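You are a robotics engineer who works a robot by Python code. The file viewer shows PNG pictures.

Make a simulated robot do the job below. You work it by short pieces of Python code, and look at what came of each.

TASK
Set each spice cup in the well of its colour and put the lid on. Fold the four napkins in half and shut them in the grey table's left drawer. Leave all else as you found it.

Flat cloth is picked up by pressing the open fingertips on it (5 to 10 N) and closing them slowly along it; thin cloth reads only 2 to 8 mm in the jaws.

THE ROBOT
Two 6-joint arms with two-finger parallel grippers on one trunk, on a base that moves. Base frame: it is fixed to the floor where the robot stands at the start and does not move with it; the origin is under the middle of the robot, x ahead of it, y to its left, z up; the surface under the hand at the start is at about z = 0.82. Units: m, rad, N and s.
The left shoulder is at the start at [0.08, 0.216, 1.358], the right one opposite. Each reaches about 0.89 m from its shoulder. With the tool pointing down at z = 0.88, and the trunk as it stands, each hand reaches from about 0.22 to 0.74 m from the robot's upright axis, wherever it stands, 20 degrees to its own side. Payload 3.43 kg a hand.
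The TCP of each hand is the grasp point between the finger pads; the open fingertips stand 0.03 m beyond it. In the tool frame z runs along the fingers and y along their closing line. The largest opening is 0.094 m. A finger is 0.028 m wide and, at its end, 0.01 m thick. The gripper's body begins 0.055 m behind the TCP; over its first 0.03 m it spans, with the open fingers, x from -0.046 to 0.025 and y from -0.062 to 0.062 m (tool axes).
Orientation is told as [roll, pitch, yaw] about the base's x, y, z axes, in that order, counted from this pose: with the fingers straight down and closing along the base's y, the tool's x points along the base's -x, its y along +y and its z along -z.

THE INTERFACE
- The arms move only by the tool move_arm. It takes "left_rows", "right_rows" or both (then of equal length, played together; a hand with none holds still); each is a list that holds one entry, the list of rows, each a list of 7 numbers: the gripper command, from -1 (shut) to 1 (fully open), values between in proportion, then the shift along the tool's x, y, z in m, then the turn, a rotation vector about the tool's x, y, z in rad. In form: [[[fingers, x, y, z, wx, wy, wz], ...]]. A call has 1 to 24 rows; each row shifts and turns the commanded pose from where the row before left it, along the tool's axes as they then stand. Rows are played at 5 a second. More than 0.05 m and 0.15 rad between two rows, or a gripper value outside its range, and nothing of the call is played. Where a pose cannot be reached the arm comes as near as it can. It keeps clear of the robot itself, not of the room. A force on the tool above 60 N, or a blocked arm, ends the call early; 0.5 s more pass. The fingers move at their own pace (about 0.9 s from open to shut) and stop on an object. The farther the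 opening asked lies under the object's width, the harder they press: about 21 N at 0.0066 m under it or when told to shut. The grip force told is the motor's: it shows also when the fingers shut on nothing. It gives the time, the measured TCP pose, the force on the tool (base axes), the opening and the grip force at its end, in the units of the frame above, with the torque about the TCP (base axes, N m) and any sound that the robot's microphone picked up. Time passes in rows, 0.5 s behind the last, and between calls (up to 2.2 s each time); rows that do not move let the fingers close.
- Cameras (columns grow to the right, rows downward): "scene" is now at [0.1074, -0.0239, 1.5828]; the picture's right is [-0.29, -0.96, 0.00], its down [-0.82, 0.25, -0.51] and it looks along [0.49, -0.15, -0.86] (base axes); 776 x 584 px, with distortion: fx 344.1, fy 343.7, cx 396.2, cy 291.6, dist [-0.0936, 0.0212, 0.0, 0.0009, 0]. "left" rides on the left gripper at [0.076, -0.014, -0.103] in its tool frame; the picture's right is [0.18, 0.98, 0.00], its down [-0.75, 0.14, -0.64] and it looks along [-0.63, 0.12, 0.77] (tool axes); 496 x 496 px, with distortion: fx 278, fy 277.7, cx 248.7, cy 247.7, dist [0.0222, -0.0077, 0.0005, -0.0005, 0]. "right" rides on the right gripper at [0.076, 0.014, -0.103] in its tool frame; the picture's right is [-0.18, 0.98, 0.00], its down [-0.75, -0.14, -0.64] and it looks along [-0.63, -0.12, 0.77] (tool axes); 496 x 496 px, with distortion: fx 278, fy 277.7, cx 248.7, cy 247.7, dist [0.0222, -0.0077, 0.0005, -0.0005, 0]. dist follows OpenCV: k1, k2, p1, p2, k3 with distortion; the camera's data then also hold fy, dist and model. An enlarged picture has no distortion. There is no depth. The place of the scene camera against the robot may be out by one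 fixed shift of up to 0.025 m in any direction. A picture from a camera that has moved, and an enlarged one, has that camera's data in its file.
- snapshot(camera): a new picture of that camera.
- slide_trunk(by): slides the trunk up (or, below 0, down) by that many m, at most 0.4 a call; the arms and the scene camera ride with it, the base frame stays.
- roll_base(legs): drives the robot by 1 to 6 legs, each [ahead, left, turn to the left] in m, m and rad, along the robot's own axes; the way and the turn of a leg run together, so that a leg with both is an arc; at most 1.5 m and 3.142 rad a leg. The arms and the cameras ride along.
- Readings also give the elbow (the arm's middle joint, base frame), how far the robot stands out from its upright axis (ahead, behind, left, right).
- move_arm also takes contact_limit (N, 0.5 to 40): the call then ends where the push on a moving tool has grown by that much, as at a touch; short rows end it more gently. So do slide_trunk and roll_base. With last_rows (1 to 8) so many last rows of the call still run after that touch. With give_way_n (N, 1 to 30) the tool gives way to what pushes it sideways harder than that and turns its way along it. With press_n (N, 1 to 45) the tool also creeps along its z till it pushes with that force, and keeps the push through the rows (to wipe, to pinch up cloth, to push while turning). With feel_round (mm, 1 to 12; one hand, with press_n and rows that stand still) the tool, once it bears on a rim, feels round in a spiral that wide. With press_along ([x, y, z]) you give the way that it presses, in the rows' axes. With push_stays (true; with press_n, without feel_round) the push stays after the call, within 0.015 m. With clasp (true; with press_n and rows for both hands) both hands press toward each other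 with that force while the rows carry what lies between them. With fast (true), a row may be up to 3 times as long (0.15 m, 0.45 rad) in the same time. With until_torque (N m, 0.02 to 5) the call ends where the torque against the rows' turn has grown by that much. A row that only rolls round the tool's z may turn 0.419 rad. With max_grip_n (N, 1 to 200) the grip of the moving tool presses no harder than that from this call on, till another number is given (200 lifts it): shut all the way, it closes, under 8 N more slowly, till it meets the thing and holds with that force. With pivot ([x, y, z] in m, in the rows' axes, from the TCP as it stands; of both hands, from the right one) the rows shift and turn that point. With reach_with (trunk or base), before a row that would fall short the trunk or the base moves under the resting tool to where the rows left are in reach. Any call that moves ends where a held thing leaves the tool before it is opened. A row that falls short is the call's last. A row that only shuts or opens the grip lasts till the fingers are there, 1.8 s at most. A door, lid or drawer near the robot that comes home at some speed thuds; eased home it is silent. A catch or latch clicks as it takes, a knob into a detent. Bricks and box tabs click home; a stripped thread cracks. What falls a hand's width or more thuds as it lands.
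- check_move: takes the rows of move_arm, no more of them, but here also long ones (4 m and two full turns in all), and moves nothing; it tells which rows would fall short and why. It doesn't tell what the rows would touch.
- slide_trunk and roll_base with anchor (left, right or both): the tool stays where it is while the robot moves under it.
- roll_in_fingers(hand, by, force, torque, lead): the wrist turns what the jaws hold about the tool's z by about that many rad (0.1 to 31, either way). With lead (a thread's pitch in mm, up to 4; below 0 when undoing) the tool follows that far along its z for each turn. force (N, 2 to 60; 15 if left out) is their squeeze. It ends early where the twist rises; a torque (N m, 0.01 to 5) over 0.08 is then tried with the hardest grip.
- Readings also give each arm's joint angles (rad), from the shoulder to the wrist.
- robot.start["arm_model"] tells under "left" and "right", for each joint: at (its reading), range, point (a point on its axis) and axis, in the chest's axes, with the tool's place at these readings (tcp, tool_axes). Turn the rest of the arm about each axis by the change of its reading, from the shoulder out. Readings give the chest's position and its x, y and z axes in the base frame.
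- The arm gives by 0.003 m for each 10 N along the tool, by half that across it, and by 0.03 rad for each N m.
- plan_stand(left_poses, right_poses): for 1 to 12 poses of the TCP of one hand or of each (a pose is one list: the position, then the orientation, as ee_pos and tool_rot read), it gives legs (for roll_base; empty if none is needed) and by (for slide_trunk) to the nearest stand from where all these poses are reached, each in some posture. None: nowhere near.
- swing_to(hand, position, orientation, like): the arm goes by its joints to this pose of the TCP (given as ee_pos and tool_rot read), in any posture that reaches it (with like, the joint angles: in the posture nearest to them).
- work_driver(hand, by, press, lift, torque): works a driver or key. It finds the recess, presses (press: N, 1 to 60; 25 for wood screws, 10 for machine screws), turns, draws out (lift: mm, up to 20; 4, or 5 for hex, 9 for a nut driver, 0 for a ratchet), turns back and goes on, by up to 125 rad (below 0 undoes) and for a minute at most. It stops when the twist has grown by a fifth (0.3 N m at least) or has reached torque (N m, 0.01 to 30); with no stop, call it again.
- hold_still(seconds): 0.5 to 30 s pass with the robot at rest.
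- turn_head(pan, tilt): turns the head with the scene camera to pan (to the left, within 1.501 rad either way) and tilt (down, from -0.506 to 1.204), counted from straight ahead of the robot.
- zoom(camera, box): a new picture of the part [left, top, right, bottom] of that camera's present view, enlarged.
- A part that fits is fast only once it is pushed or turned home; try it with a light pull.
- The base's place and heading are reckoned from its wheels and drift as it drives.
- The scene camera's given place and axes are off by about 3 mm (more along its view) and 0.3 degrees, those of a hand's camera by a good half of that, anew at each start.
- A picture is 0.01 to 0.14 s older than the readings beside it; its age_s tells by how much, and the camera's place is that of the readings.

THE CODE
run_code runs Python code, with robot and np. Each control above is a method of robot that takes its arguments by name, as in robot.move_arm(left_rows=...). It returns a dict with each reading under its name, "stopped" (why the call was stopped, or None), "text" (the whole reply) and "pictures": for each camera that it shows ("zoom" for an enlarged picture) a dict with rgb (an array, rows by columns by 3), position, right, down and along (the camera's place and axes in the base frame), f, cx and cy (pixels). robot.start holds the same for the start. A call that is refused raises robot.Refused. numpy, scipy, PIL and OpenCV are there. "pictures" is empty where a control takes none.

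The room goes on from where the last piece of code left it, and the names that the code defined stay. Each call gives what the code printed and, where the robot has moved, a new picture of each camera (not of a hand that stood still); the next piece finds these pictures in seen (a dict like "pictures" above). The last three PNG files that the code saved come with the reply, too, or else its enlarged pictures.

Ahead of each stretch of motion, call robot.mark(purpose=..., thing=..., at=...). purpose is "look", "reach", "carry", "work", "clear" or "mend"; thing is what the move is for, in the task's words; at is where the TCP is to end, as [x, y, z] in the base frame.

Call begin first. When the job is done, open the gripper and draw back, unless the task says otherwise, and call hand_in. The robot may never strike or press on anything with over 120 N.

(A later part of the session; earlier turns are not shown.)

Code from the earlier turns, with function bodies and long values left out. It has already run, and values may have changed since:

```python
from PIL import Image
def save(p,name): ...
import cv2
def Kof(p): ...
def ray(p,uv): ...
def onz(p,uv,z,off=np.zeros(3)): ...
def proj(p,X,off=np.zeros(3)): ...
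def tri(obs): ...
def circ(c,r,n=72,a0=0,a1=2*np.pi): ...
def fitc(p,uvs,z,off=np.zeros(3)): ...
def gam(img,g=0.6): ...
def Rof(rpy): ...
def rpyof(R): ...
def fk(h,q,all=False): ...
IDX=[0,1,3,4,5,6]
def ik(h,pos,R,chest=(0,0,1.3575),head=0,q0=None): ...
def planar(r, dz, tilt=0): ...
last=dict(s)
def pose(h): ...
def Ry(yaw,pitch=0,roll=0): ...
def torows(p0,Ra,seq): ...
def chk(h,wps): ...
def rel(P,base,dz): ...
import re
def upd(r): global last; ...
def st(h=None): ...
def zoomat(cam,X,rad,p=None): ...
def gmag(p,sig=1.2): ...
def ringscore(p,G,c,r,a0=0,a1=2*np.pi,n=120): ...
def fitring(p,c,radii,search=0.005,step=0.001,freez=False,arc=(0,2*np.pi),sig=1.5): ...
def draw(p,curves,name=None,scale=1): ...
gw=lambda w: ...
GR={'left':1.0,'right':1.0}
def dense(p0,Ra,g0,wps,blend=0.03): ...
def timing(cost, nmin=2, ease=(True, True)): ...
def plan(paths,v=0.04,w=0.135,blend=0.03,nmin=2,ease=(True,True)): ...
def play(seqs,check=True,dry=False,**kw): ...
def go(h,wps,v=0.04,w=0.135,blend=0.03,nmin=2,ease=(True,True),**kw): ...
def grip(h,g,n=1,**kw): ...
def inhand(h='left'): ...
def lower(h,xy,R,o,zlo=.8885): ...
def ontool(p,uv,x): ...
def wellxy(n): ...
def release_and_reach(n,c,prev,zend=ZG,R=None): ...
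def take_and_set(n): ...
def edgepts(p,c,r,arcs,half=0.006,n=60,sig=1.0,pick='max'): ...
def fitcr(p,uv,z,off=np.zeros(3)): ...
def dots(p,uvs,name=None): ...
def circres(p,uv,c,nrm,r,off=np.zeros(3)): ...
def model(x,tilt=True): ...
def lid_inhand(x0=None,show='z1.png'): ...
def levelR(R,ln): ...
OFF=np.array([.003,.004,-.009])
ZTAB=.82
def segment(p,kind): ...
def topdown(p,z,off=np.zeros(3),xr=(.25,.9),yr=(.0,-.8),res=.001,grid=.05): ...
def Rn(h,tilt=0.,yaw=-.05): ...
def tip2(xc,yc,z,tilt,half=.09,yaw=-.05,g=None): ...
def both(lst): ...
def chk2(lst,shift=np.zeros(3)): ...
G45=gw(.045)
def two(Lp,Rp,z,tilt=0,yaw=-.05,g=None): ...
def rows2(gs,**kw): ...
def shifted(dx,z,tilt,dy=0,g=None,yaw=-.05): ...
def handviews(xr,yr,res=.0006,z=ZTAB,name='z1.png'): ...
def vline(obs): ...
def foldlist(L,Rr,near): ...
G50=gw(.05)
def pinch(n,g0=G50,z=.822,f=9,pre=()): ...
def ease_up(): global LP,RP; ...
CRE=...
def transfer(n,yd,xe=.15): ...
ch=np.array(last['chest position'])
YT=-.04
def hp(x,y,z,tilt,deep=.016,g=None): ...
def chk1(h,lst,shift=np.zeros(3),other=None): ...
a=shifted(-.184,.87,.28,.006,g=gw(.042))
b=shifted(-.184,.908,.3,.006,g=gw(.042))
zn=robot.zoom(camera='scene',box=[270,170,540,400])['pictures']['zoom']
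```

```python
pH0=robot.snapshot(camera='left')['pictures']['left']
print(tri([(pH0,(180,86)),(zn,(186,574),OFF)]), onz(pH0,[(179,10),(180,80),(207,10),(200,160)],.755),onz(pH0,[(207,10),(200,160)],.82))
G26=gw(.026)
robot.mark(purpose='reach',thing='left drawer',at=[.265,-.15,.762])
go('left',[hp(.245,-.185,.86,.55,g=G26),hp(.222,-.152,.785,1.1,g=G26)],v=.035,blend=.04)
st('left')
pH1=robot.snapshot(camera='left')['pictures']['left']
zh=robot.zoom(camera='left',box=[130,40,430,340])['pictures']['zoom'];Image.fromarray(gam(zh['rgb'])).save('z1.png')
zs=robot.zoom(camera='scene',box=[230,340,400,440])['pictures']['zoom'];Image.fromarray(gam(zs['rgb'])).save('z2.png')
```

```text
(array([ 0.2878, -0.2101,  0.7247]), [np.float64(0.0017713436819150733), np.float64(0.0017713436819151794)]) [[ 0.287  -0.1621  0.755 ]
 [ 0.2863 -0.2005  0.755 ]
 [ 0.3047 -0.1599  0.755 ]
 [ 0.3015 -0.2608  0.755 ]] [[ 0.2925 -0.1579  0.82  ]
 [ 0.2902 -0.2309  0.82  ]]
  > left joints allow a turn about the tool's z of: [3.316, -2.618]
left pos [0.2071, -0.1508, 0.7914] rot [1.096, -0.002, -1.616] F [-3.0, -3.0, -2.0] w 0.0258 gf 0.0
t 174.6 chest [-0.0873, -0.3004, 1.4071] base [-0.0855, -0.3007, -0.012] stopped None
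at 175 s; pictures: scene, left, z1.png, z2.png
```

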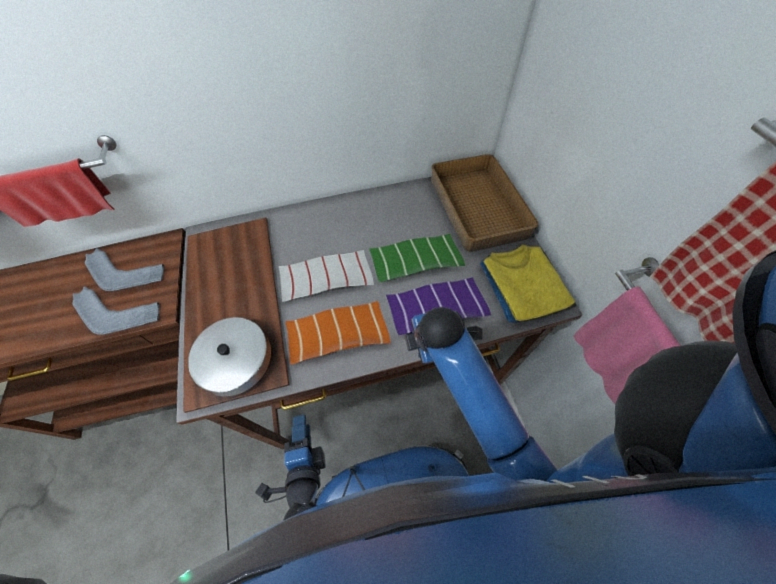

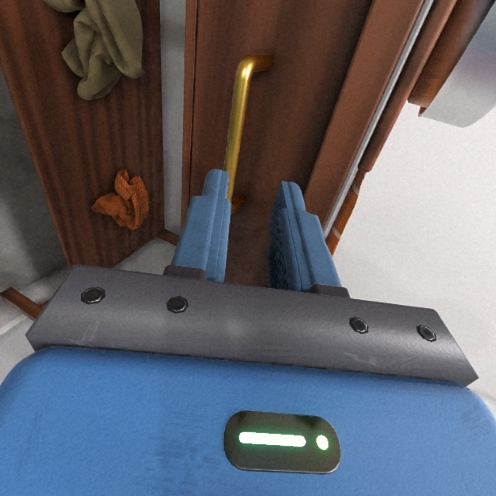

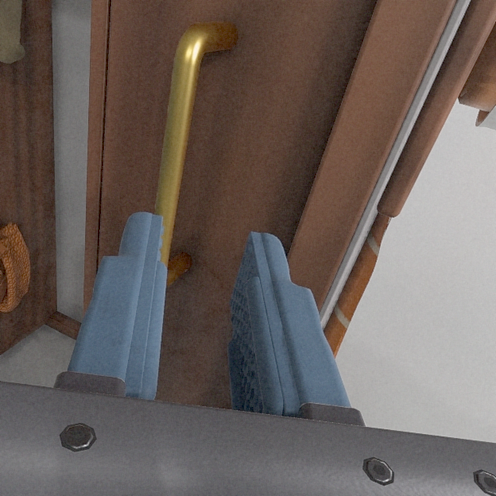

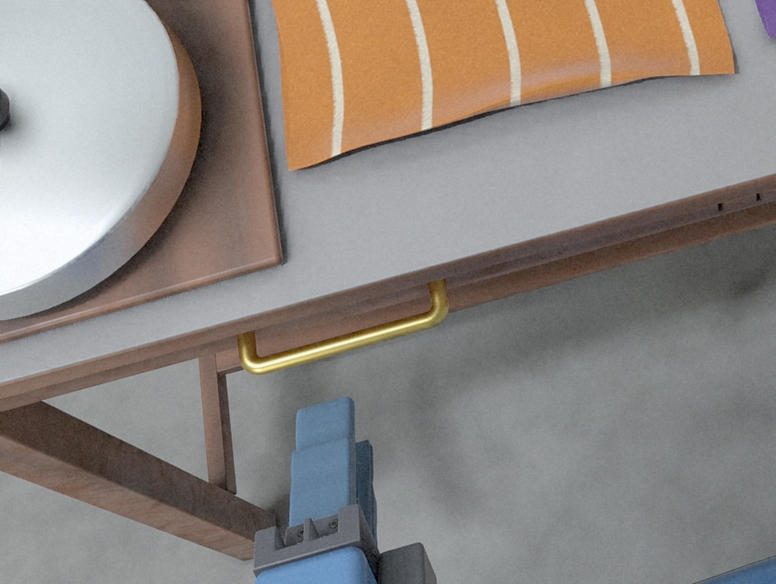

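```python
def plane(p,uvs,off=np.zeros(3)):
    d=ray(p,uvs);n_=np.cross(d[0],d[1]);n_/=np.linalg.norm(n_);return n_,n_@(np.array(p['position'])+off)
def lineat(pl1,pl2,y):
    return np.linalg.solve(np.array([pl1[0],pl2[0],[0,1,0]]),[pl1[1],pl2[1],y])
b0=plane(pH0,[(179,5),(179.5,72)]);b1=plane(zh,[(188,70),(166,210)]);b2=plane(zs,[(270,365),(420,321)],OFF)
print('bar',lineat(b0,b1,-.13),lineat(b0,b1,-.18),lineat(b2,b1,-.13),lineat(b2,b1,-.18))
print('left bend',tri([(zh,(192,40)),(zs,(250,366),OFF)]))
def onx(p,uv,x):
    d=ray(p,uv);o_=np.array(p['position']);return o_+d*((x-o_[0])/d[:,0])[:,None]
for x in(.29,.31,.32):
    print(x,'post foot',onx(zh,[(232,37),(186,267)],x).round(4).tolist(),'front bottom',onx(zh,[(103,150)],x).round(4),'apron bottom',onx(zh,[(87,150)],x).round(4),'top lines',onx(zh,[(330,150),(385,150),(405,150)],x).round(4).tolist())
```

```text
bar [ 0.2901 -0.13    0.7354] [ 0.2888 -0.18    0.7347] [ 0.2852 -0.13    0.7378] [ 0.2846 -0.18    0.7368]
left bend (array([ 0.289 , -0.1019,  0.7362]), [np.float64(0.0003824284282698846), np.float64(0.0003824284282698448)])
0.29 post foot [[0.29, -0.0974, 0.7511], [0.29, -0.1942, 0.7492]] front bottom [[ 0.29   -0.1533  0.6985]] apron bottom [[ 0.29   -0.1561  0.6896]] top lines [[0.29, -0.1223, 0.7967], [0.29, -0.1167, 0.8146], [0.29, -0.1147, 0.8207]]
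0.31 post foot [[0.31, -0.1005, 0.7429], [0.31, -0.2081, 0.7408]] front bottom [[ 0.31   -0.1626  0.6844]] apron bottom [[ 0.31   -0.1658  0.6744]] top lines [[0.31, -0.1282, 0.7936], [0.31, -0.1219, 0.8135], [0.31, -0.1198, 0.8202]]
0.32 post foot [[0.32, -0.102, 0.7387], [0.32, -0.2151, 0.7365]] front bottom [[ 0.32   -0.1673  0.6773]] apron bottom [[ 0.32   -0.1706  0.6668]] top lines [[0.32, -0.1311, 0.792], [0.32, -0.1245, 0.8129], [0.32, -0.1223, 0.82]]
at 175 s; pictures: none, as the robot has not moved
```

```python
YT=-.033;BX,BY,BZ=.2893,-.152,.7357;T0=.98
dv=np.array([np.sin(T0),0,-np.cos(T0)])
go('left',[hp(BX-.036*dv[0],BY,BZ-.036*dv[2],T0,.014,G26),hp(BX,BY,BZ,T0,.014,G26)],v=.022,blend=.008)
st('left');save(robot.snapshot(camera='left')['pictures']['left'],'z1.png')
grip('left',-1);st('left')
assert .006<last['left_gripper_width']<.016
def bar(d,tilt,g=None): return hp(BX-d,BY+.033*d,BZ,tilt,.014,g)
robot.mark(purpose='work',thing='left drawer',at=[.035,-.144,.75])
go('left',[bar(.025,T0)],v=.006,ease=(False,False),contact_limit=25);st('left')
```

```text
> left joints allow a turn about the tool's z of: [3.142, -2.793]
left pos [0.2784, -0.1512, 0.7444] rot [0.984, 0.004, -1.6] F [-1.6, -2.4, -1.0] w 0.0258 gf 0.2
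t 176.3 chest [-0.0872, -0.3004, 1.4071] base [-0.0855, -0.3007, -0.012] stopped None
left pos [0.2782, -0.1512, 0.7436] rot [0.983, 0.0, -1.599] F [-2.2, -2.3, -0.9] w 0.0099 gf 20.2
t 177.0 chest [-0.0874, -0.3004, 1.4071] base [-0.0856, -0.3008, -0.012] stopped None
  > left joints allow a turn about the tool's z of: [3.142, -2.793]
left pos [0.2541, -0.1505, 0.7436] rot [0.984, 0.0, -1.595] F [1.4, 0.4, -2.2] w 0.0099 gf 21.6
t 178.4 chest [-0.0869, -0.2994, 1.4071] base [-0.0856, -0.3007, -0.012] stopped None
at 178 s; pictures: scene, left, z1.png
```

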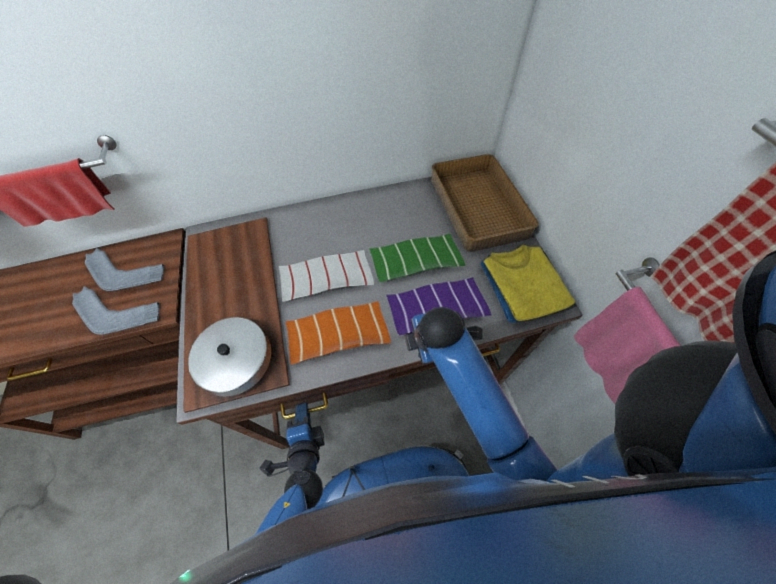

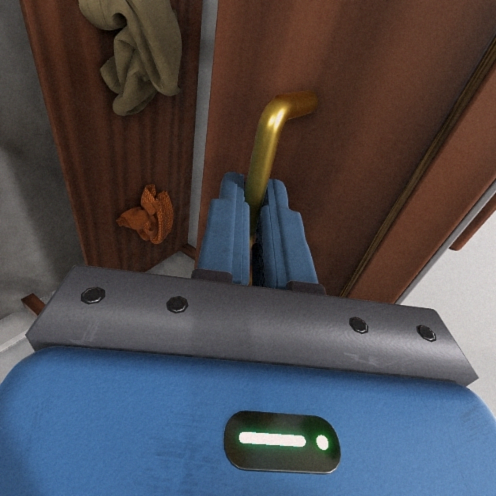

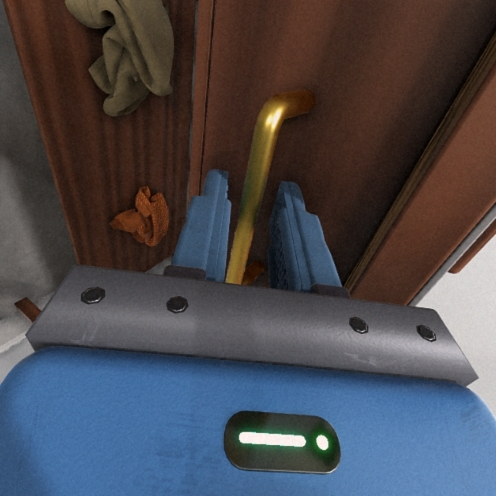

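```python
for te in(0.15,.08,0):
    print(te,chk1('left',[bar(.06,.88),bar(.13,.55),bar(.2,.25),bar(.255,te),hp(BX-.255,BY+.008,.82,te,.014)]))
ds=np.linspace(.025,.2,8)[1:]
tl_=np.interp(ds,[.025,.06,.13,.2],[T0,.87,.55,.25])
go('left',[bar(d,t) for d,t in zip(ds,tl_)],v=.02,w=.09,blend=.005);st('left')
zs=robot.zoom(camera='scene',box=[200,340,460,520])['pictures']['zoom'];Image.fromarray(gam(zs['rgb'])).save('z2.png')
```

```text
0.15 every row is in reach
0.08 every row is in reach
0 every row is in reach
  > left joints allow a turn about the tool's z of: [2.443, -1.745]
left pos [0.0847, -0.1449, 0.7515] rot [0.25, -0.009, -1.6] F [2.8, -0.2, 2.5] w 0.0099 gf 20.8
t 181.0 chest [-0.087, -0.3002, 1.4072] base [-0.0855, -0.3007, -0.012] stopped None
at 181 s; pictures: scene, left, z2.png
```

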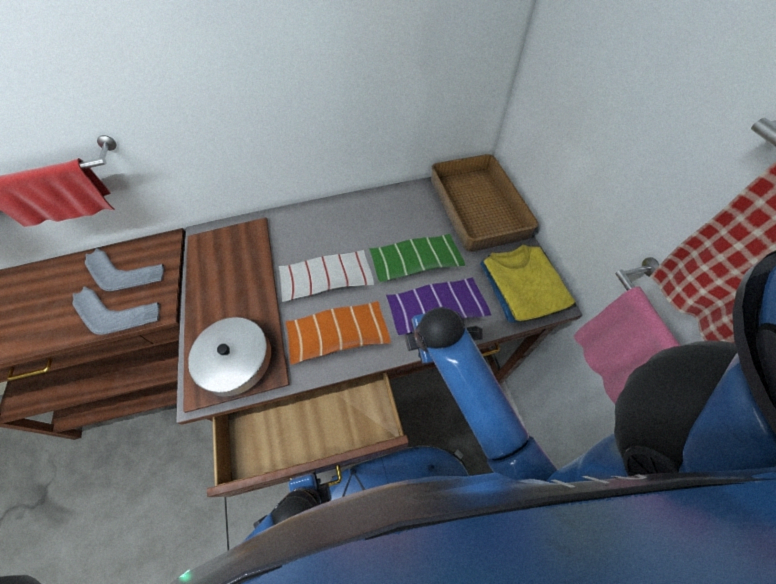

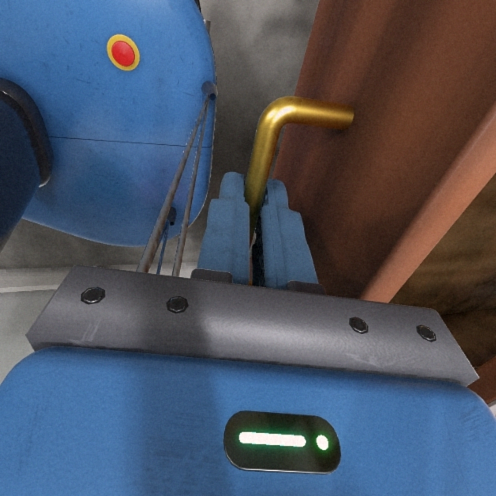

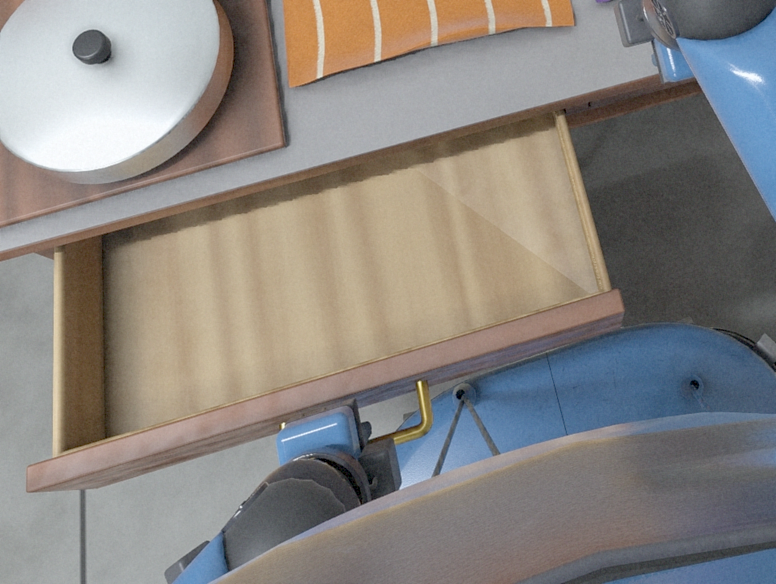

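```python
pD=robot.snapshot(camera='left')['pictures']['left']
print('mount',tri([(pD,(209,91)),(zs,(463,394),OFF)]))
def lineatz(pl1,pl2,z): return np.linalg.solve(np.array([pl1[0],pl2[0],[0,0,1]]),[pl1[1],pl2[1],z])
for nm,a in(('A',[(204,105),(144,268)]),('B',[(206,105),(176,275)])):
    for nm2,b in(('l',[(461,402),(437,472)]),('r',[(467,402),(497,454)])):
        print(nm,nm2,[lineatz(plane(pD,a),plane(zs,b,OFF),z).round(3).tolist() for z in(.4,.55,.675)])
print('column',onz(pD,[(0,240),(38,180),(20,115)],.3),onz(pD,[(0,240),(38,180),(20,115)],.6))
for z in(.78,.79):
    print(z,'panel top',onz(zs,[(27,467),(28,491),(619,289),(622,311)],z,OFF).round(3).tolist())
print('side tops',onz(zs,[(64,250),(64,445),(556,118),(600,288)],.775,OFF).round(3).tolist())
print('floor/left wall',[onz(zs,[(102,240),(106,435)],z,OFF).round(3).tolist() for z in(.68,.69,.70)])
print('panel top from hand',onx(pD,[(400,258),(430,250),(480,175)],.124).round(4).tolist())
```

```text
mount (array([ 0.1351, -0.1927,  0.2808]), [np.float64(0.00065220827272346), np.float64(0.000652208272723505)])
A l [[0.108, -0.193, 0.4], [0.074, -0.192, 0.55], [0.045, -0.191, 0.675]]
A r [[0.102, -0.211, 0.4], [0.06, -0.235, 0.55], [0.024, -0.255, 0.675]]
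B l [[0.112, -0.196, 0.4], [0.084, -0.2, 0.55], [0.061, -0.202, 0.675]]
B r [[0.111, -0.208, 0.4], [0.081, -0.228, 0.55], [0.055, -0.245, 0.675]]
column [[-0.2765 -0.5094  0.3   ]
 [-0.1715 -0.3695  0.3   ]
 [-0.1633 -0.255   0.3   ]] [[-0.0985 -0.2659  0.6   ]
 [-0.0512 -0.203   0.6   ]
 [-0.0475 -0.1515  0.6   ]]
0.78 panel top [[0.145, 0.082, 0.78], [0.129, 0.081, 0.78], [0.128, -0.379, 0.78], [0.112, -0.376, 0.78]]
0.79 panel top [[0.143, 0.077, 0.79], [0.127, 0.076, 0.79], [0.127, -0.379, 0.79], [0.111, -0.376, 0.79]]
side tops [[0.298, 0.052, 0.775], [0.152, 0.057, 0.775], [0.28, -0.371, 0.775], [0.134, -0.365, 0.775]]
floor/left wall [[[0.327, 0.06, 0.68], [0.163, 0.065, 0.68]], [[0.324, 0.056, 0.69], [0.162, 0.061, 0.69]], [[0.32, 0.051, 0.7], [0.16, 0.057, 0.7]]]
panel top from hand [[0.124, -0.123, 0.7926], [0.124, -0.1133, 0.7991], [0.124, -0.0895, 0.7973]]
at 181 s; pictures: none, as the robot has not moved
```

```python
robot.mark(purpose='work',thing='left drawer',at=[.055,-.144,.75])
go('left',[bar(.232,.15)],v=.008,ease=(False,False),contact_limit=15);st('left')
P,R=pose('left');barnow=P+R@[0,0,.014];print('bar',barnow)
robot.mark(purpose='clear',thing='left drawer',at=[float(P[0]),float(P[1]),.84])
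grip('left',gw(.022))
LP,RP=np.array([.36,-.197]),np.array([.35,-.377])
T=two(LP,RP,.852,0,g=G50)
Pr,Rr=pose('right')
robot.mark(purpose='reach',thing='orange napkin',at=[.355,-.287,.851])
sq=plan({'left':[(P-R@[0,0,.1],R,gw(.022)),(np.array([.27,-.18,.89]),Rn('left',.05),G45),T['left']],'right':[(Pr+[.005,.005,0],Rr),(Pr+[.04,.065,-.005],Rn('right',.08),G45),T['right']]},blend=.03)
play(sq);st()
handviews((.26,.52),(-.1,-.47),res=.0005)
ims=[robot.zoom(camera=h,box=[110,40,390,320])['pictures']['zoom']['rgb'] for h in('left','right')]
Image.fromarray(np.hstack(ims)).save('z3.png')
zs=robot.zoom(camera='scene',box=[200,340,460,520])['pictures']['zoom'];Image.fromarray(topdown(zs,.79,OFF,xr=(.0,.35),yr=(.12,-.45),res=.0007)).save('z2.png')
```

```text
> left joints allow a turn about the tool's z of: [2.443, -1.745]
left pos [0.056, -0.1441, 0.7512] rot [0.15, 0.002, -1.602] F [1.3, -1.7, 9.7] w 0.0099 gf 20.7
t 182.7 chest [-0.0874, -0.3009, 1.4072] base [-0.0856, -0.3008, -0.012] stopped None
bar [ 0.0581 -0.1441  0.7374]
  > left joints allow a turn about the tool's z of: [1.571, -4.189]
  > right joints allow a turn about the tool's z of: [4.014, -1.745]
left pos [0.3586, -0.2019, 0.8789] rot [-0.002, 0.011, -1.637] F [-2.1, 0.0, -0.6] w 0.049 gf 0.1
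right pos [0.35, -0.3769, 0.882] rot [-0.002, 0.005, 1.52] F [-0.7, -0.9, 0.6] w 0.049 gf 0.2
t 187.1 chest [-0.0873, -0.3004, 1.4071] base [-0.0856, -0.3007, -0.012] stopped None
at 187 s; pictures: scene, right, left, z1.png, z3.png, z2.png
```

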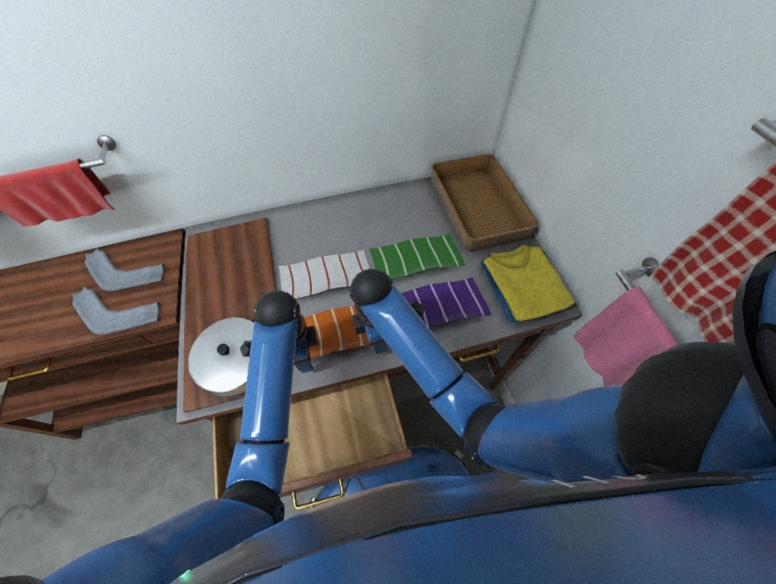

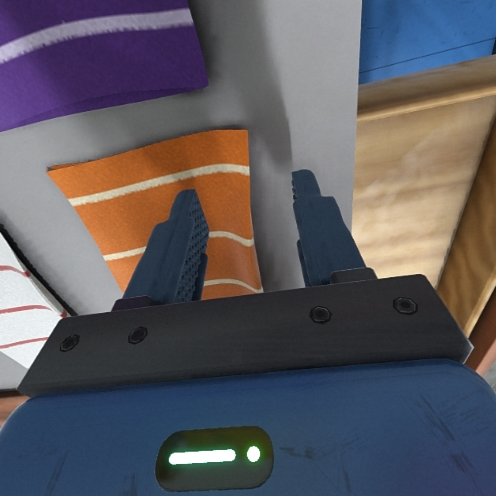

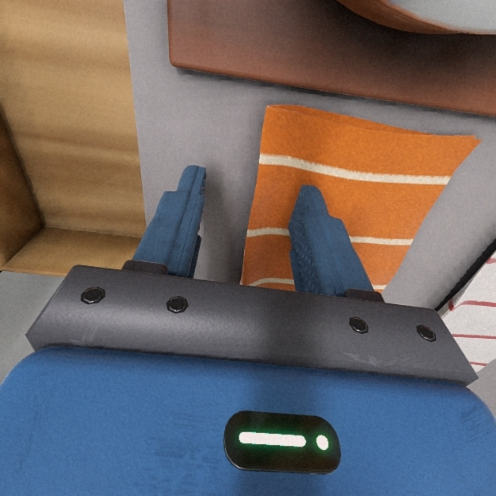

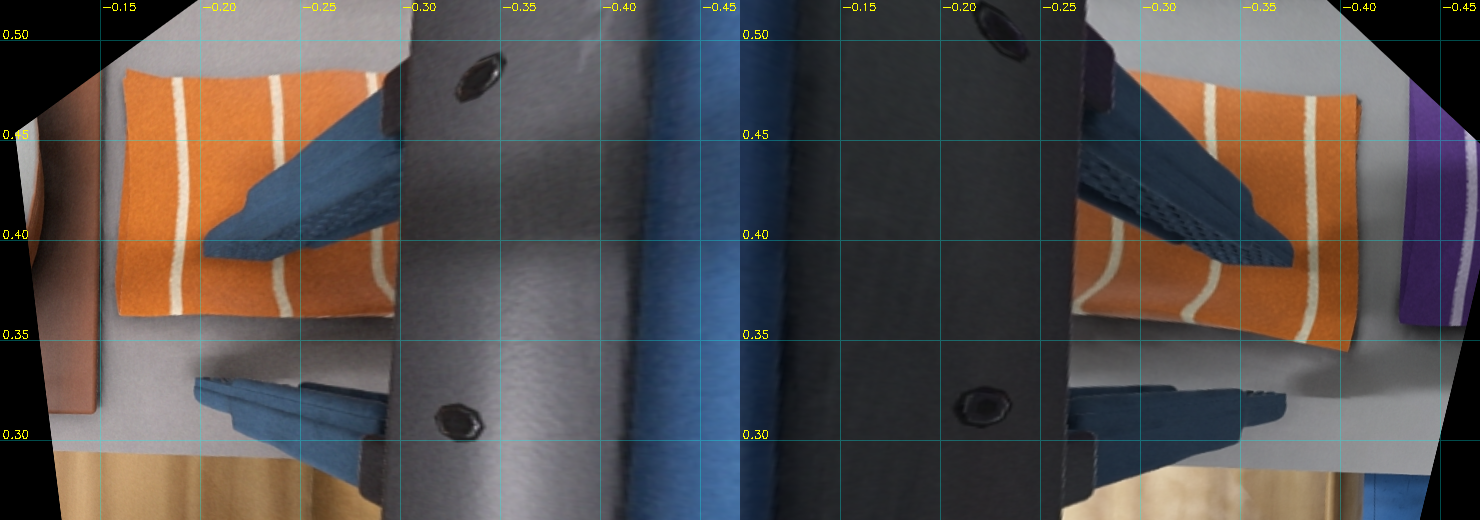

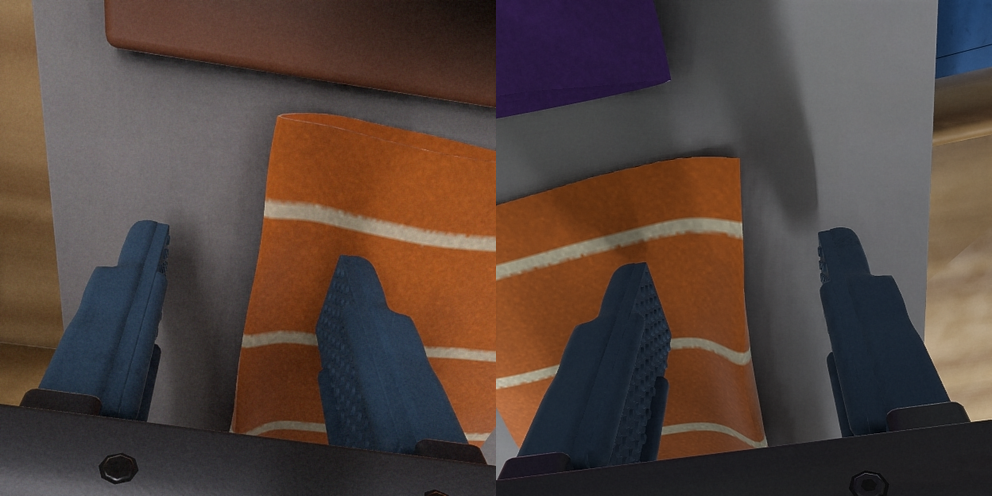

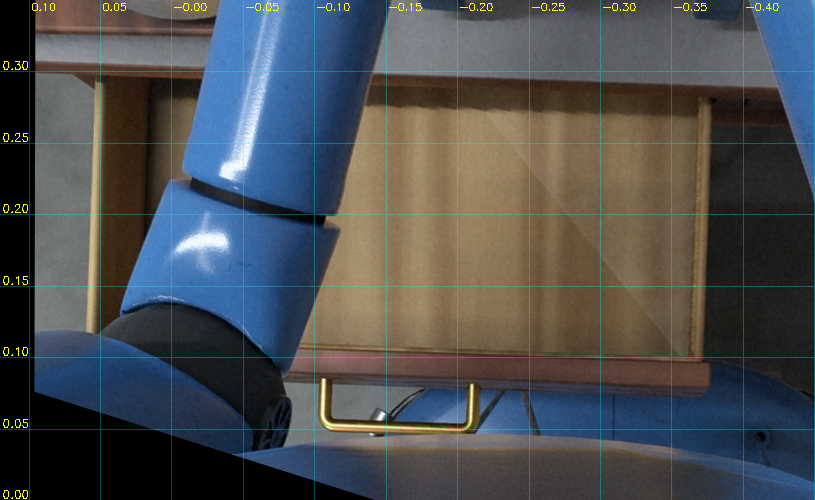

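```python
G40=gw(.04)
def foldpinch(n,cl,cr,tilt=.04,f=8,pre=()):
    global LP,RP
    LP,RP=np.array(cl)+[.013,0],np.array(cr)+[.013,0]
    robot.mark(purpose='reach',thing=n+' napkin',at=[*map(float,(LP+RP)/2),.852])
    play(plan(both(list(pre)+[two(LP,RP,.836,tilt,g=G40),two(LP,RP,.8235,tilt,g=G40)]),v=.03))
    rows={}
    ws=[.04]*4+list(np.linspace(.04,.008,8)[1:])+[0,0]
    for h in('left','right'):
        R=pose(h)[1];d=R.T@np.array([1,-.05,0]);rw=[];w0=.04
        for w in ws:
            sh=.42*(w0-w) if w>0 else 0;w0=w
            rw.append([float(gw(w)),*map(float,d*sh),0,0,0])
        rows[h+'_rows']=[rw];GR[h]=-1
    r=upd(robot.move_arm(**rows,press_n=f));st()
    ims=[robot.zoom(camera=h,box=[130,90,370,330])['pictures']['zoom']['rgb'] for h in('left','right')]
    Image.fromarray(np.hstack(ims)).save('z3.png')
foldpinch('orange',(.3625,-.197),(.351,-.377))
```

```text
> left joints allow a turn about the tool's z of: [1.571, -4.189]
  > right joints allow a turn about the tool's z of: [4.014, -1.745]
left pos [0.3856, -0.1977, 0.8524] rot [0.042, 0.002, -1.618] F [-5.7, 0.2, 7.0] w 0.0075 gf 19.7
right pos [0.373, -0.3766, 0.8517] rot [-0.037, -0.002, 1.522] F [-5.1, 3.0, 8.4] w 0.0065 gf 12.7
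t 191.1 chest [-0.0905, -0.3001, 1.4071] base [-0.0855, -0.3007, -0.012] stopped None
at 191 s; pictures: scene, right, left, z3.png
```

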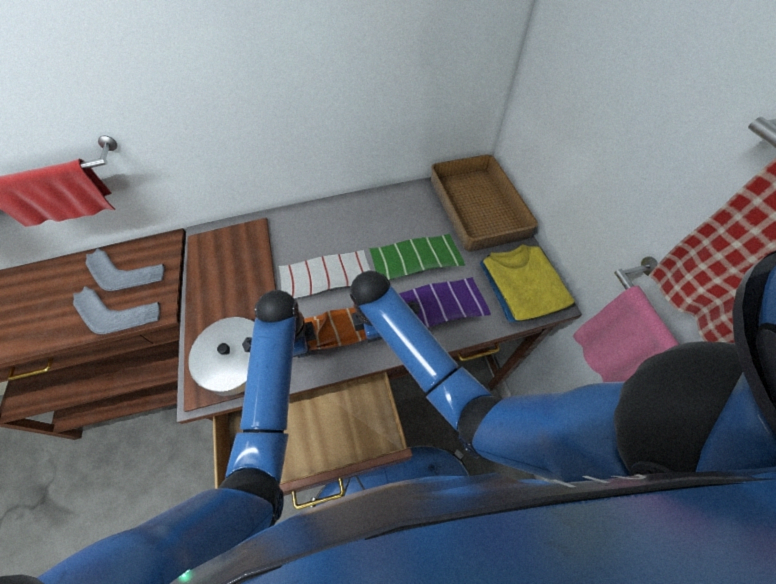

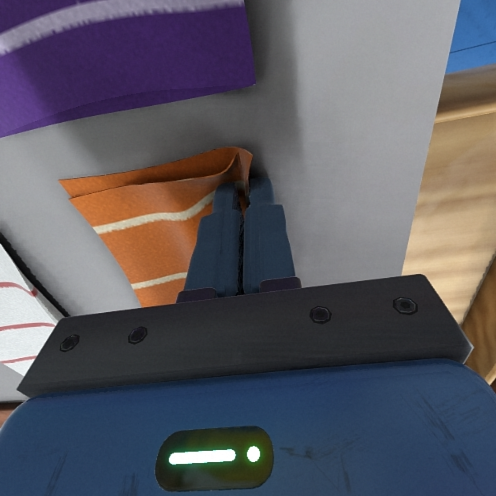

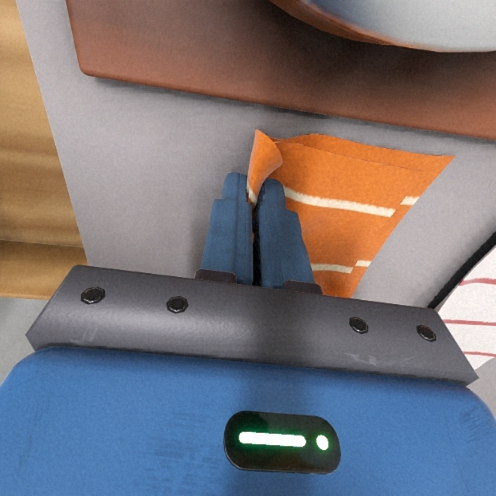

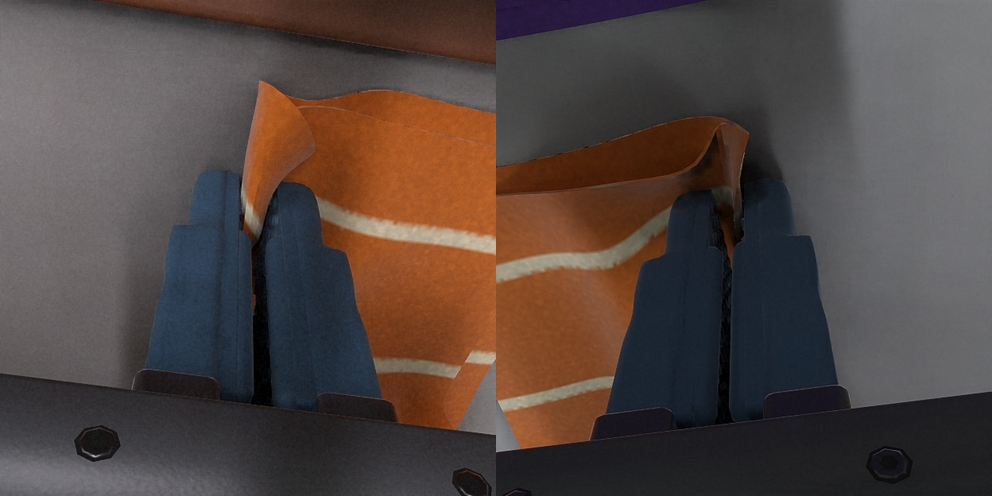

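```python
YD=-.21
def hold2():
    # present fingertip points
    return [pose(h)[0]+pose(h)[1]@[0,0,.03] for h in('left','right')]
def at2(xc,yc,z,tilt,g=None,yaw=-.04): return tip2(xc,yc,z,tilt,HALF,yaw,g)
def take_to_drawer(n,zend=.835):
    global HALF
    robot.mark(purpose='carry',thing=n+' napkin',at=[.152,YD,.752])
    a,b=hold2();HALF=np.linalg.norm((a-b)[:2])/2;c=(a+b)/2
    lst=[at2(c[0]+.003,c[1],.845,.08,yaw=-.06),at2(c[0]+.006,c[1],.90,.22,yaw=-.06),at2(c[0]-.02,c[1]+.01,.938,.36,yaw=-.05),at2(.295,YD-.01,.935,.38),at2(.262,YD,.90,.32),at2(.262,YD,zend,.27)]
    return lst
play(plan(both(take_to_drawer('orange')),v=.025,blend=.025));st()
ims=[robot.zoom(camera=h,box=[100,20,400,320])['pictures']['zoom']['rgb'] for h in('left','right')]
Image.fromarray(np.hstack(ims)).save('z3.png')
zs=robot.zoom(camera='scene',box=[220,330,440,500])['pictures']['zoom'];save(zs,'z2.png')
```

```text
> left joints allow a turn about the tool's z of: [1.396, -4.363]
  > right joints allow a turn about the tool's z of: [3.665, -2.269]
left pos [0.2595, -0.1205, 0.86] rot [0.272, -0.002, -1.614] F [-1.1, -4.4, -0.5] w 0.0024 gf 8.6
right pos [0.2535, -0.3, 0.8615] rot [-0.274, -0.005, 1.534] F [-1.2, 2.5, 1.2] w 0.0024 gf 3.7
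t 194.5 chest [-0.0872, -0.3005, 1.4071] base [-0.0855, -0.3007, -0.012] stopped None
at 195 s; pictures: scene, right, left, z3.png, z2.png
```

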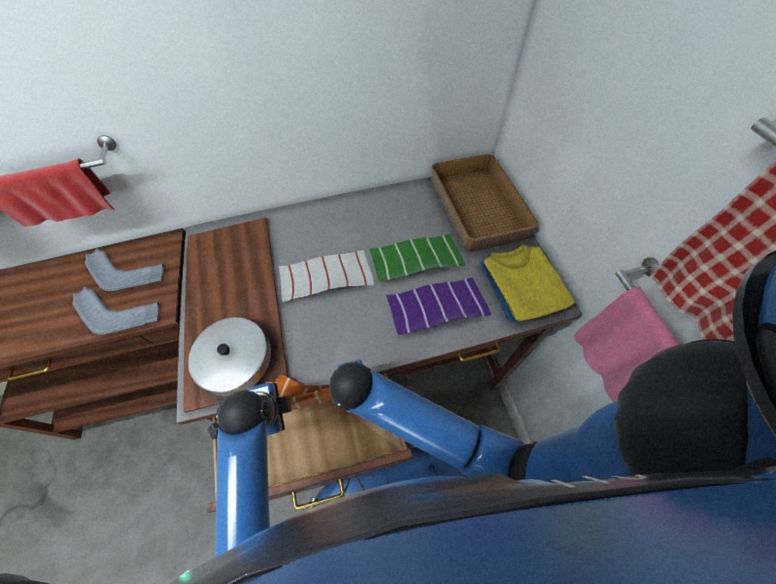

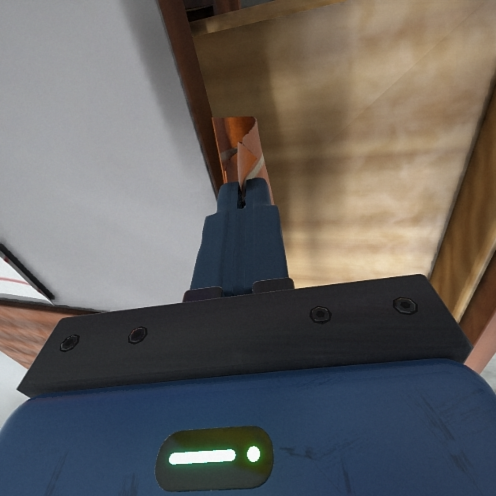

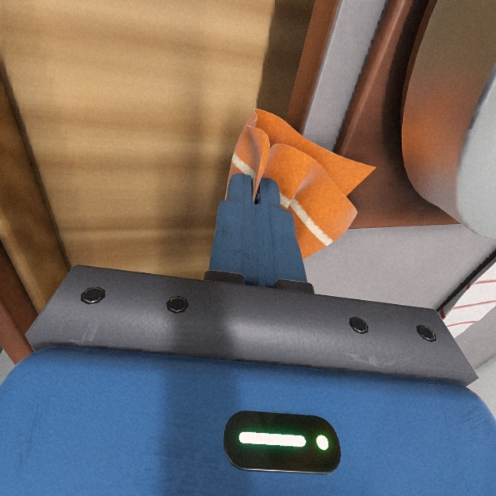

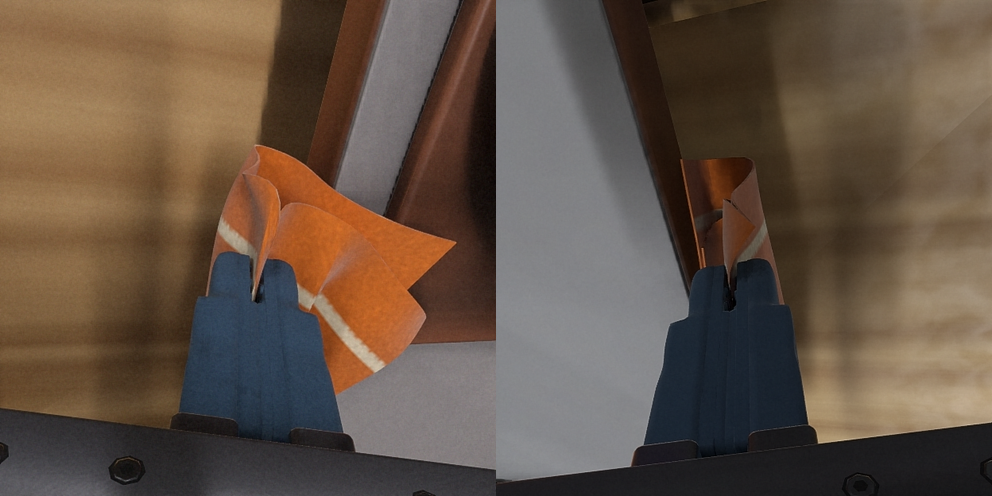

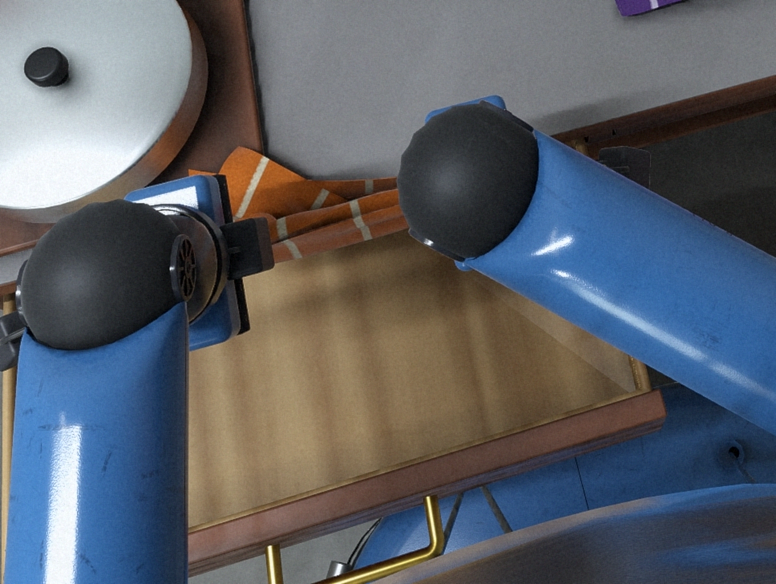

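```python
robot.mark(purpose='mend',thing='orange napkin',at=[.19,YD,.91])
play(plan(both([at2(.235,YD,.875,.22),at2(.19,YD,.895,.15)]),v=.025,blend=.025));st()
ims=[robot.zoom(camera=h,box=[100,0,400,300])['pictures']['zoom']['rgb'] for h in('left','right')]
Image.fromarray(np.hstack(ims)).save('z3.png')
zs=robot.zoom(camera='scene',box=[220,330,440,500])['pictures']['zoom'];save(zs,'z2.png')
```

```text
> left joints allow a turn about the tool's z of: [1.571, -4.363]
  > right joints allow a turn about the tool's z of: [3.491, -2.269]
left pos [0.1897, -0.1204, 0.9244] rot [0.15, -0.004, -1.609] F [-0.4, -3.3, -0.3] w 0.0024 gf 8.5
right pos [0.1825, -0.2993, 0.9244] rot [-0.147, 0.002, 1.529] F [0.2, 0.5, 0.3] w 0.0024 gf 3.8
t 196.2 chest [-0.0873, -0.3003, 1.4071] base [-0.0855, -0.3007, -0.012] stopped None
at 197 s; pictures: scene, right, left, z3.png, z2.png
```

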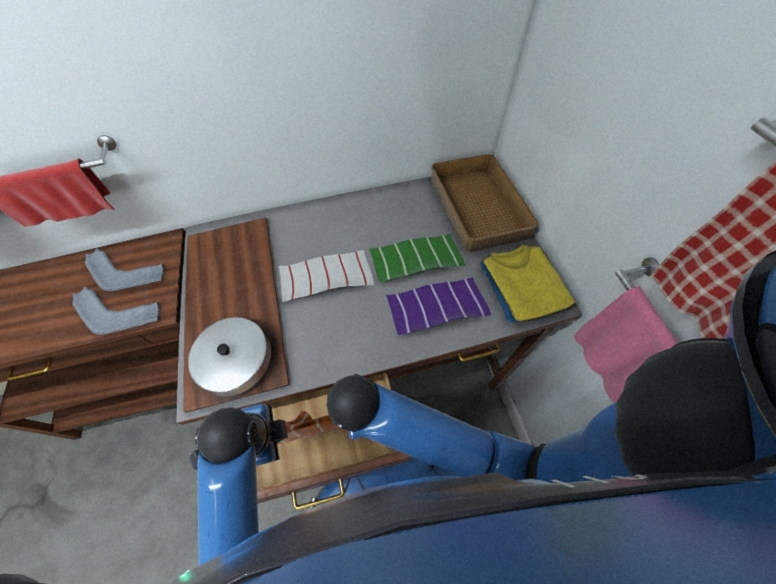

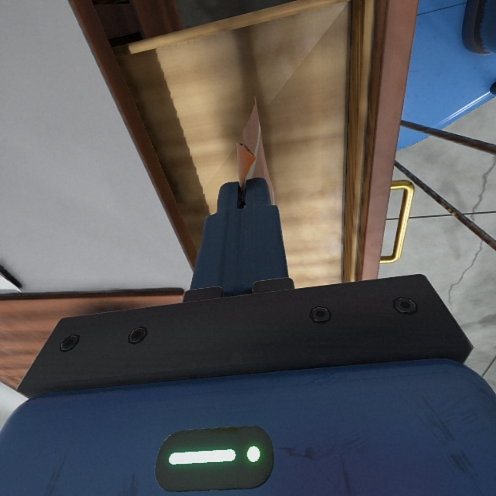

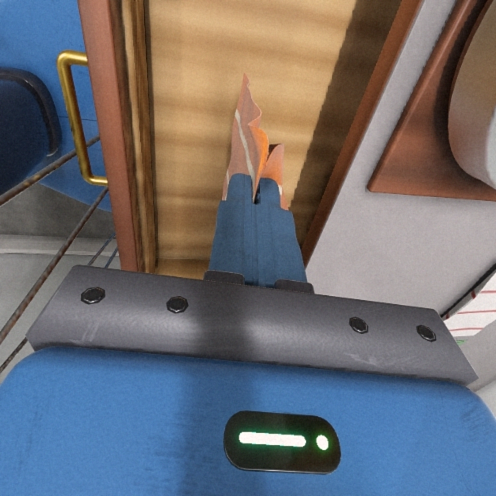

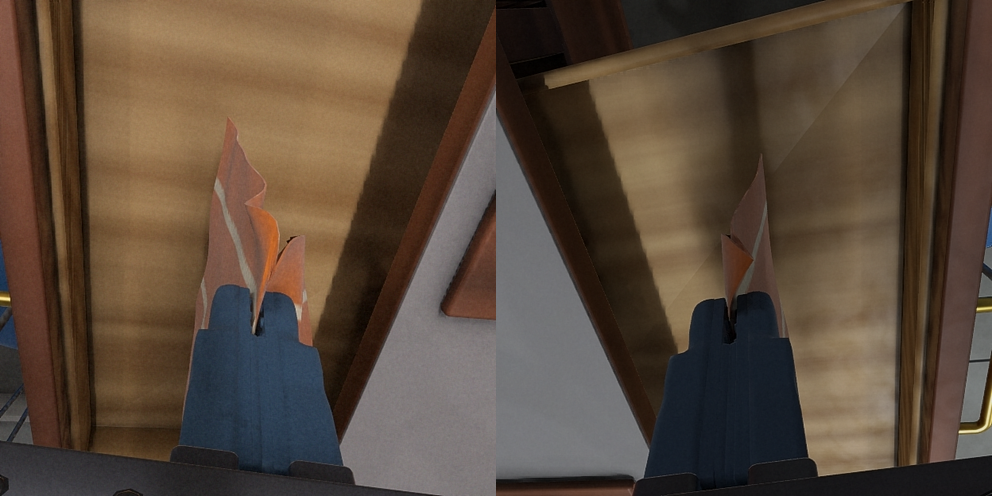

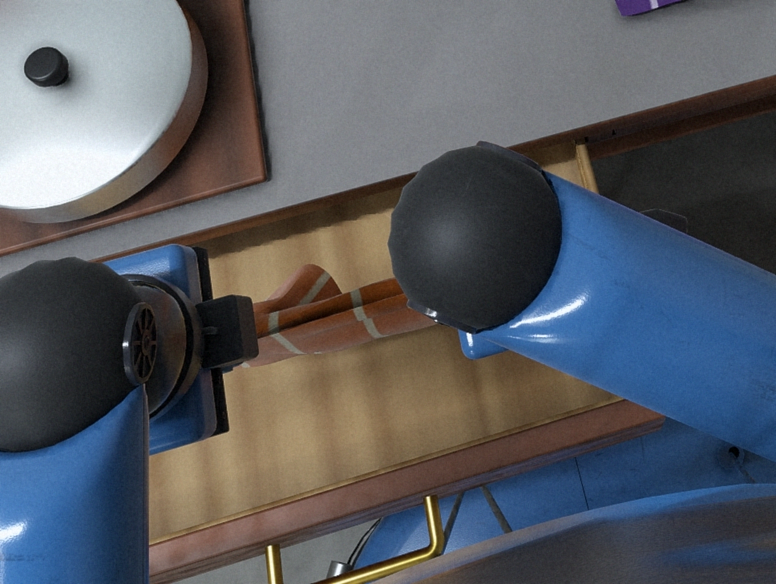

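```python
ims=[gam(robot.zoom(camera=h,box=b)['pictures']['zoom']['rgb'],.8) for h,b in(('left',[180,60,330,210]),('right',[180,80,320,220]))]
Image.fromarray(np.hstack([cv2.resize(i,None,fx=1.5,fy=1.5,interpolation=cv2.INTER_CUBIC) for i in ims])).save('z3.png')
zs=robot.zoom(camera='scene',box=[265,385,365,460])['pictures']['zoom'];Image.fromarray(gam(zs['rgb'],.7)).save('z2.png')
pl_=robot.snapshot(camera='left')['pictures']['left'];pr_=robot.snapshot(camera='right')['pictures']['right']
def ony(p,uv,y):
    d=ray(p,uv);o_=np.array(p['position']);return o_+d*((y-o_[1])/d[:,1])[:,None]
for y in(-.08,-.085,-.09): print('left corner',ony(pl_,[(245,71)],y),'right',ony(pr_,[(255,96)],-.42-y))
zs0=robot.zoom(camera='scene',box=[220,330,440,500])['pictures']['zoom']
print(tri([(pl_,(283,144)),(zs0,(312,264),OFF)]))
```

```text
left corner [[ 0.2034 -0.08    0.7641]] right [[ 0.1795 -0.34    0.8543]]
left corner [[ 0.2089 -0.085   0.7295]] right [[ 0.1839 -0.335   0.829 ]]
left corner [[ 0.2145 -0.09    0.6948]] right [[ 0.1883 -0.33    0.8037]]
(array([ 0.2666, -0.1497,  0.721 ]), [np.float64(0.0037302846858139633), np.float64(0.0037302846858139342)])
at 198 s; pictures: z3.png, z2.png
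```

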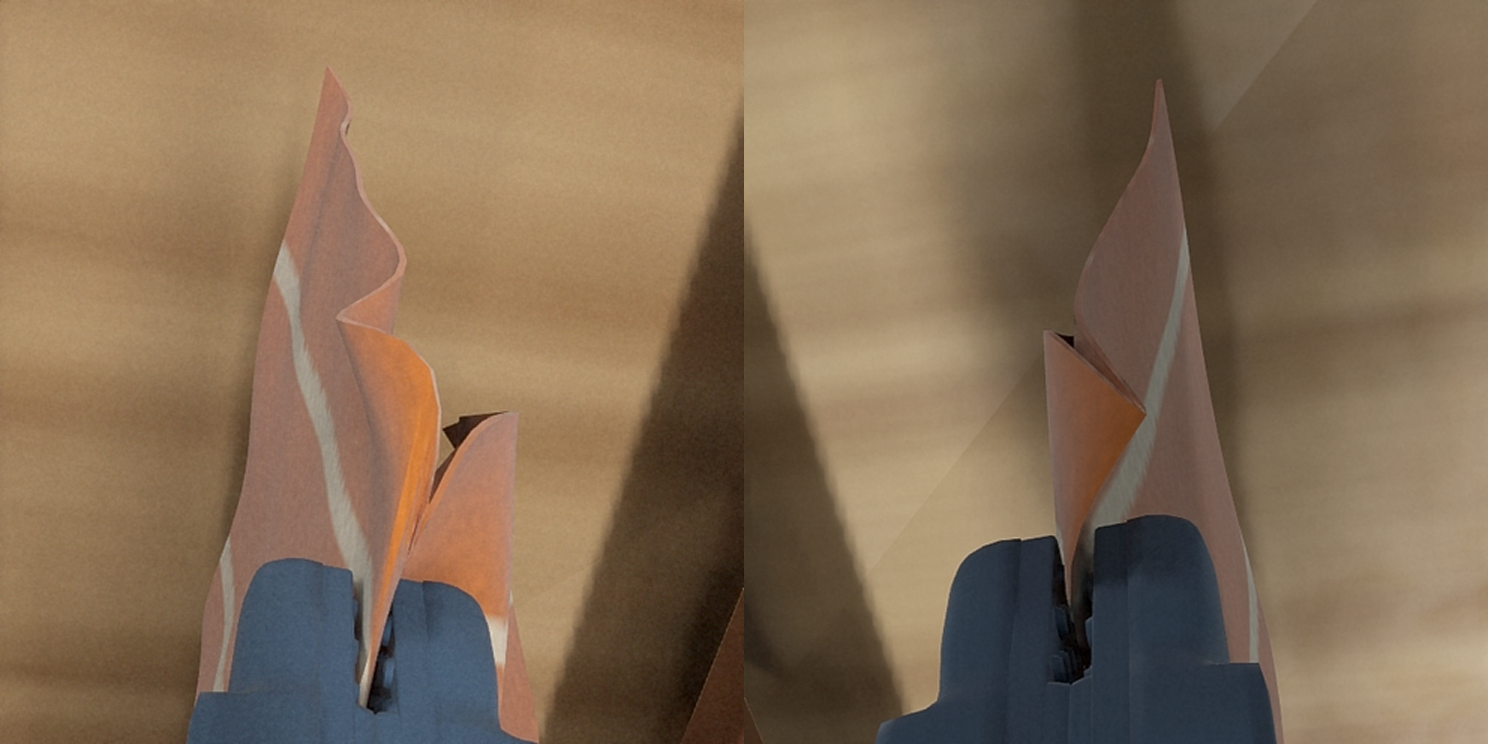

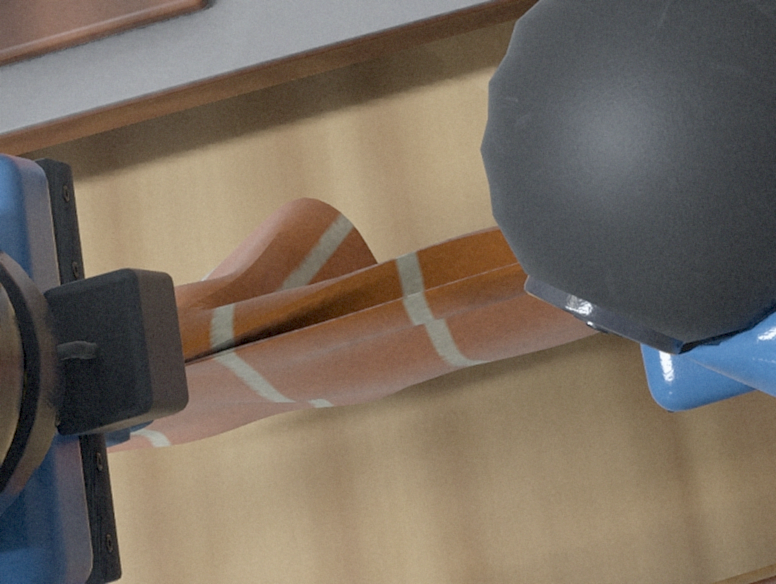

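```python
robot.mark(purpose='carry',thing='orange napkin',at=[.152,YD,.752])
play(plan(both([at2(.255,YD,.86,.25),at2(.268,YD,.812,.27),at2(.215,YD,.765,.17),at2(.152,YD,.724,.07)]),v=.02,blend=.02));st()
ims=[robot.zoom(camera=h,box=[60,20,440,330])['pictures']['zoom']['rgb'] for h in('left','right')]
Image.fromarray(gam(np.hstack(ims),.8)).save('z3.png')
zs=robot.zoom(camera='scene',box=[240,360,400,480])['pictures']['zoom'];save(zs,'z2.png')
handviews((.08,.33),(-.02,-.4),res=.0005,z=.70)
```

```text
> left joints allow a turn about the tool's z of: [1.571, -4.363]
  > right joints allow a turn about the tool's z of: [3.491, -2.443]
left pos [0.1528, -0.1195, 0.7541] rot [0.07, -0.002, -1.613] F [-1.3, -3.8, -0.7] w 0.0024 gf 8.8
right pos [0.1461, -0.2994, 0.7534] rot [-0.072, -0.005, 1.529] F [-0.3, 3.7, 2.4] w 0.0024 gf 3.6
t 201.4 chest [-0.0874, -0.3004, 1.4071] base [-0.0855, -0.3007, -0.012] stopped None
at 201 s; pictures: scene, right, left, z3.png, z2.png, z1.png
```

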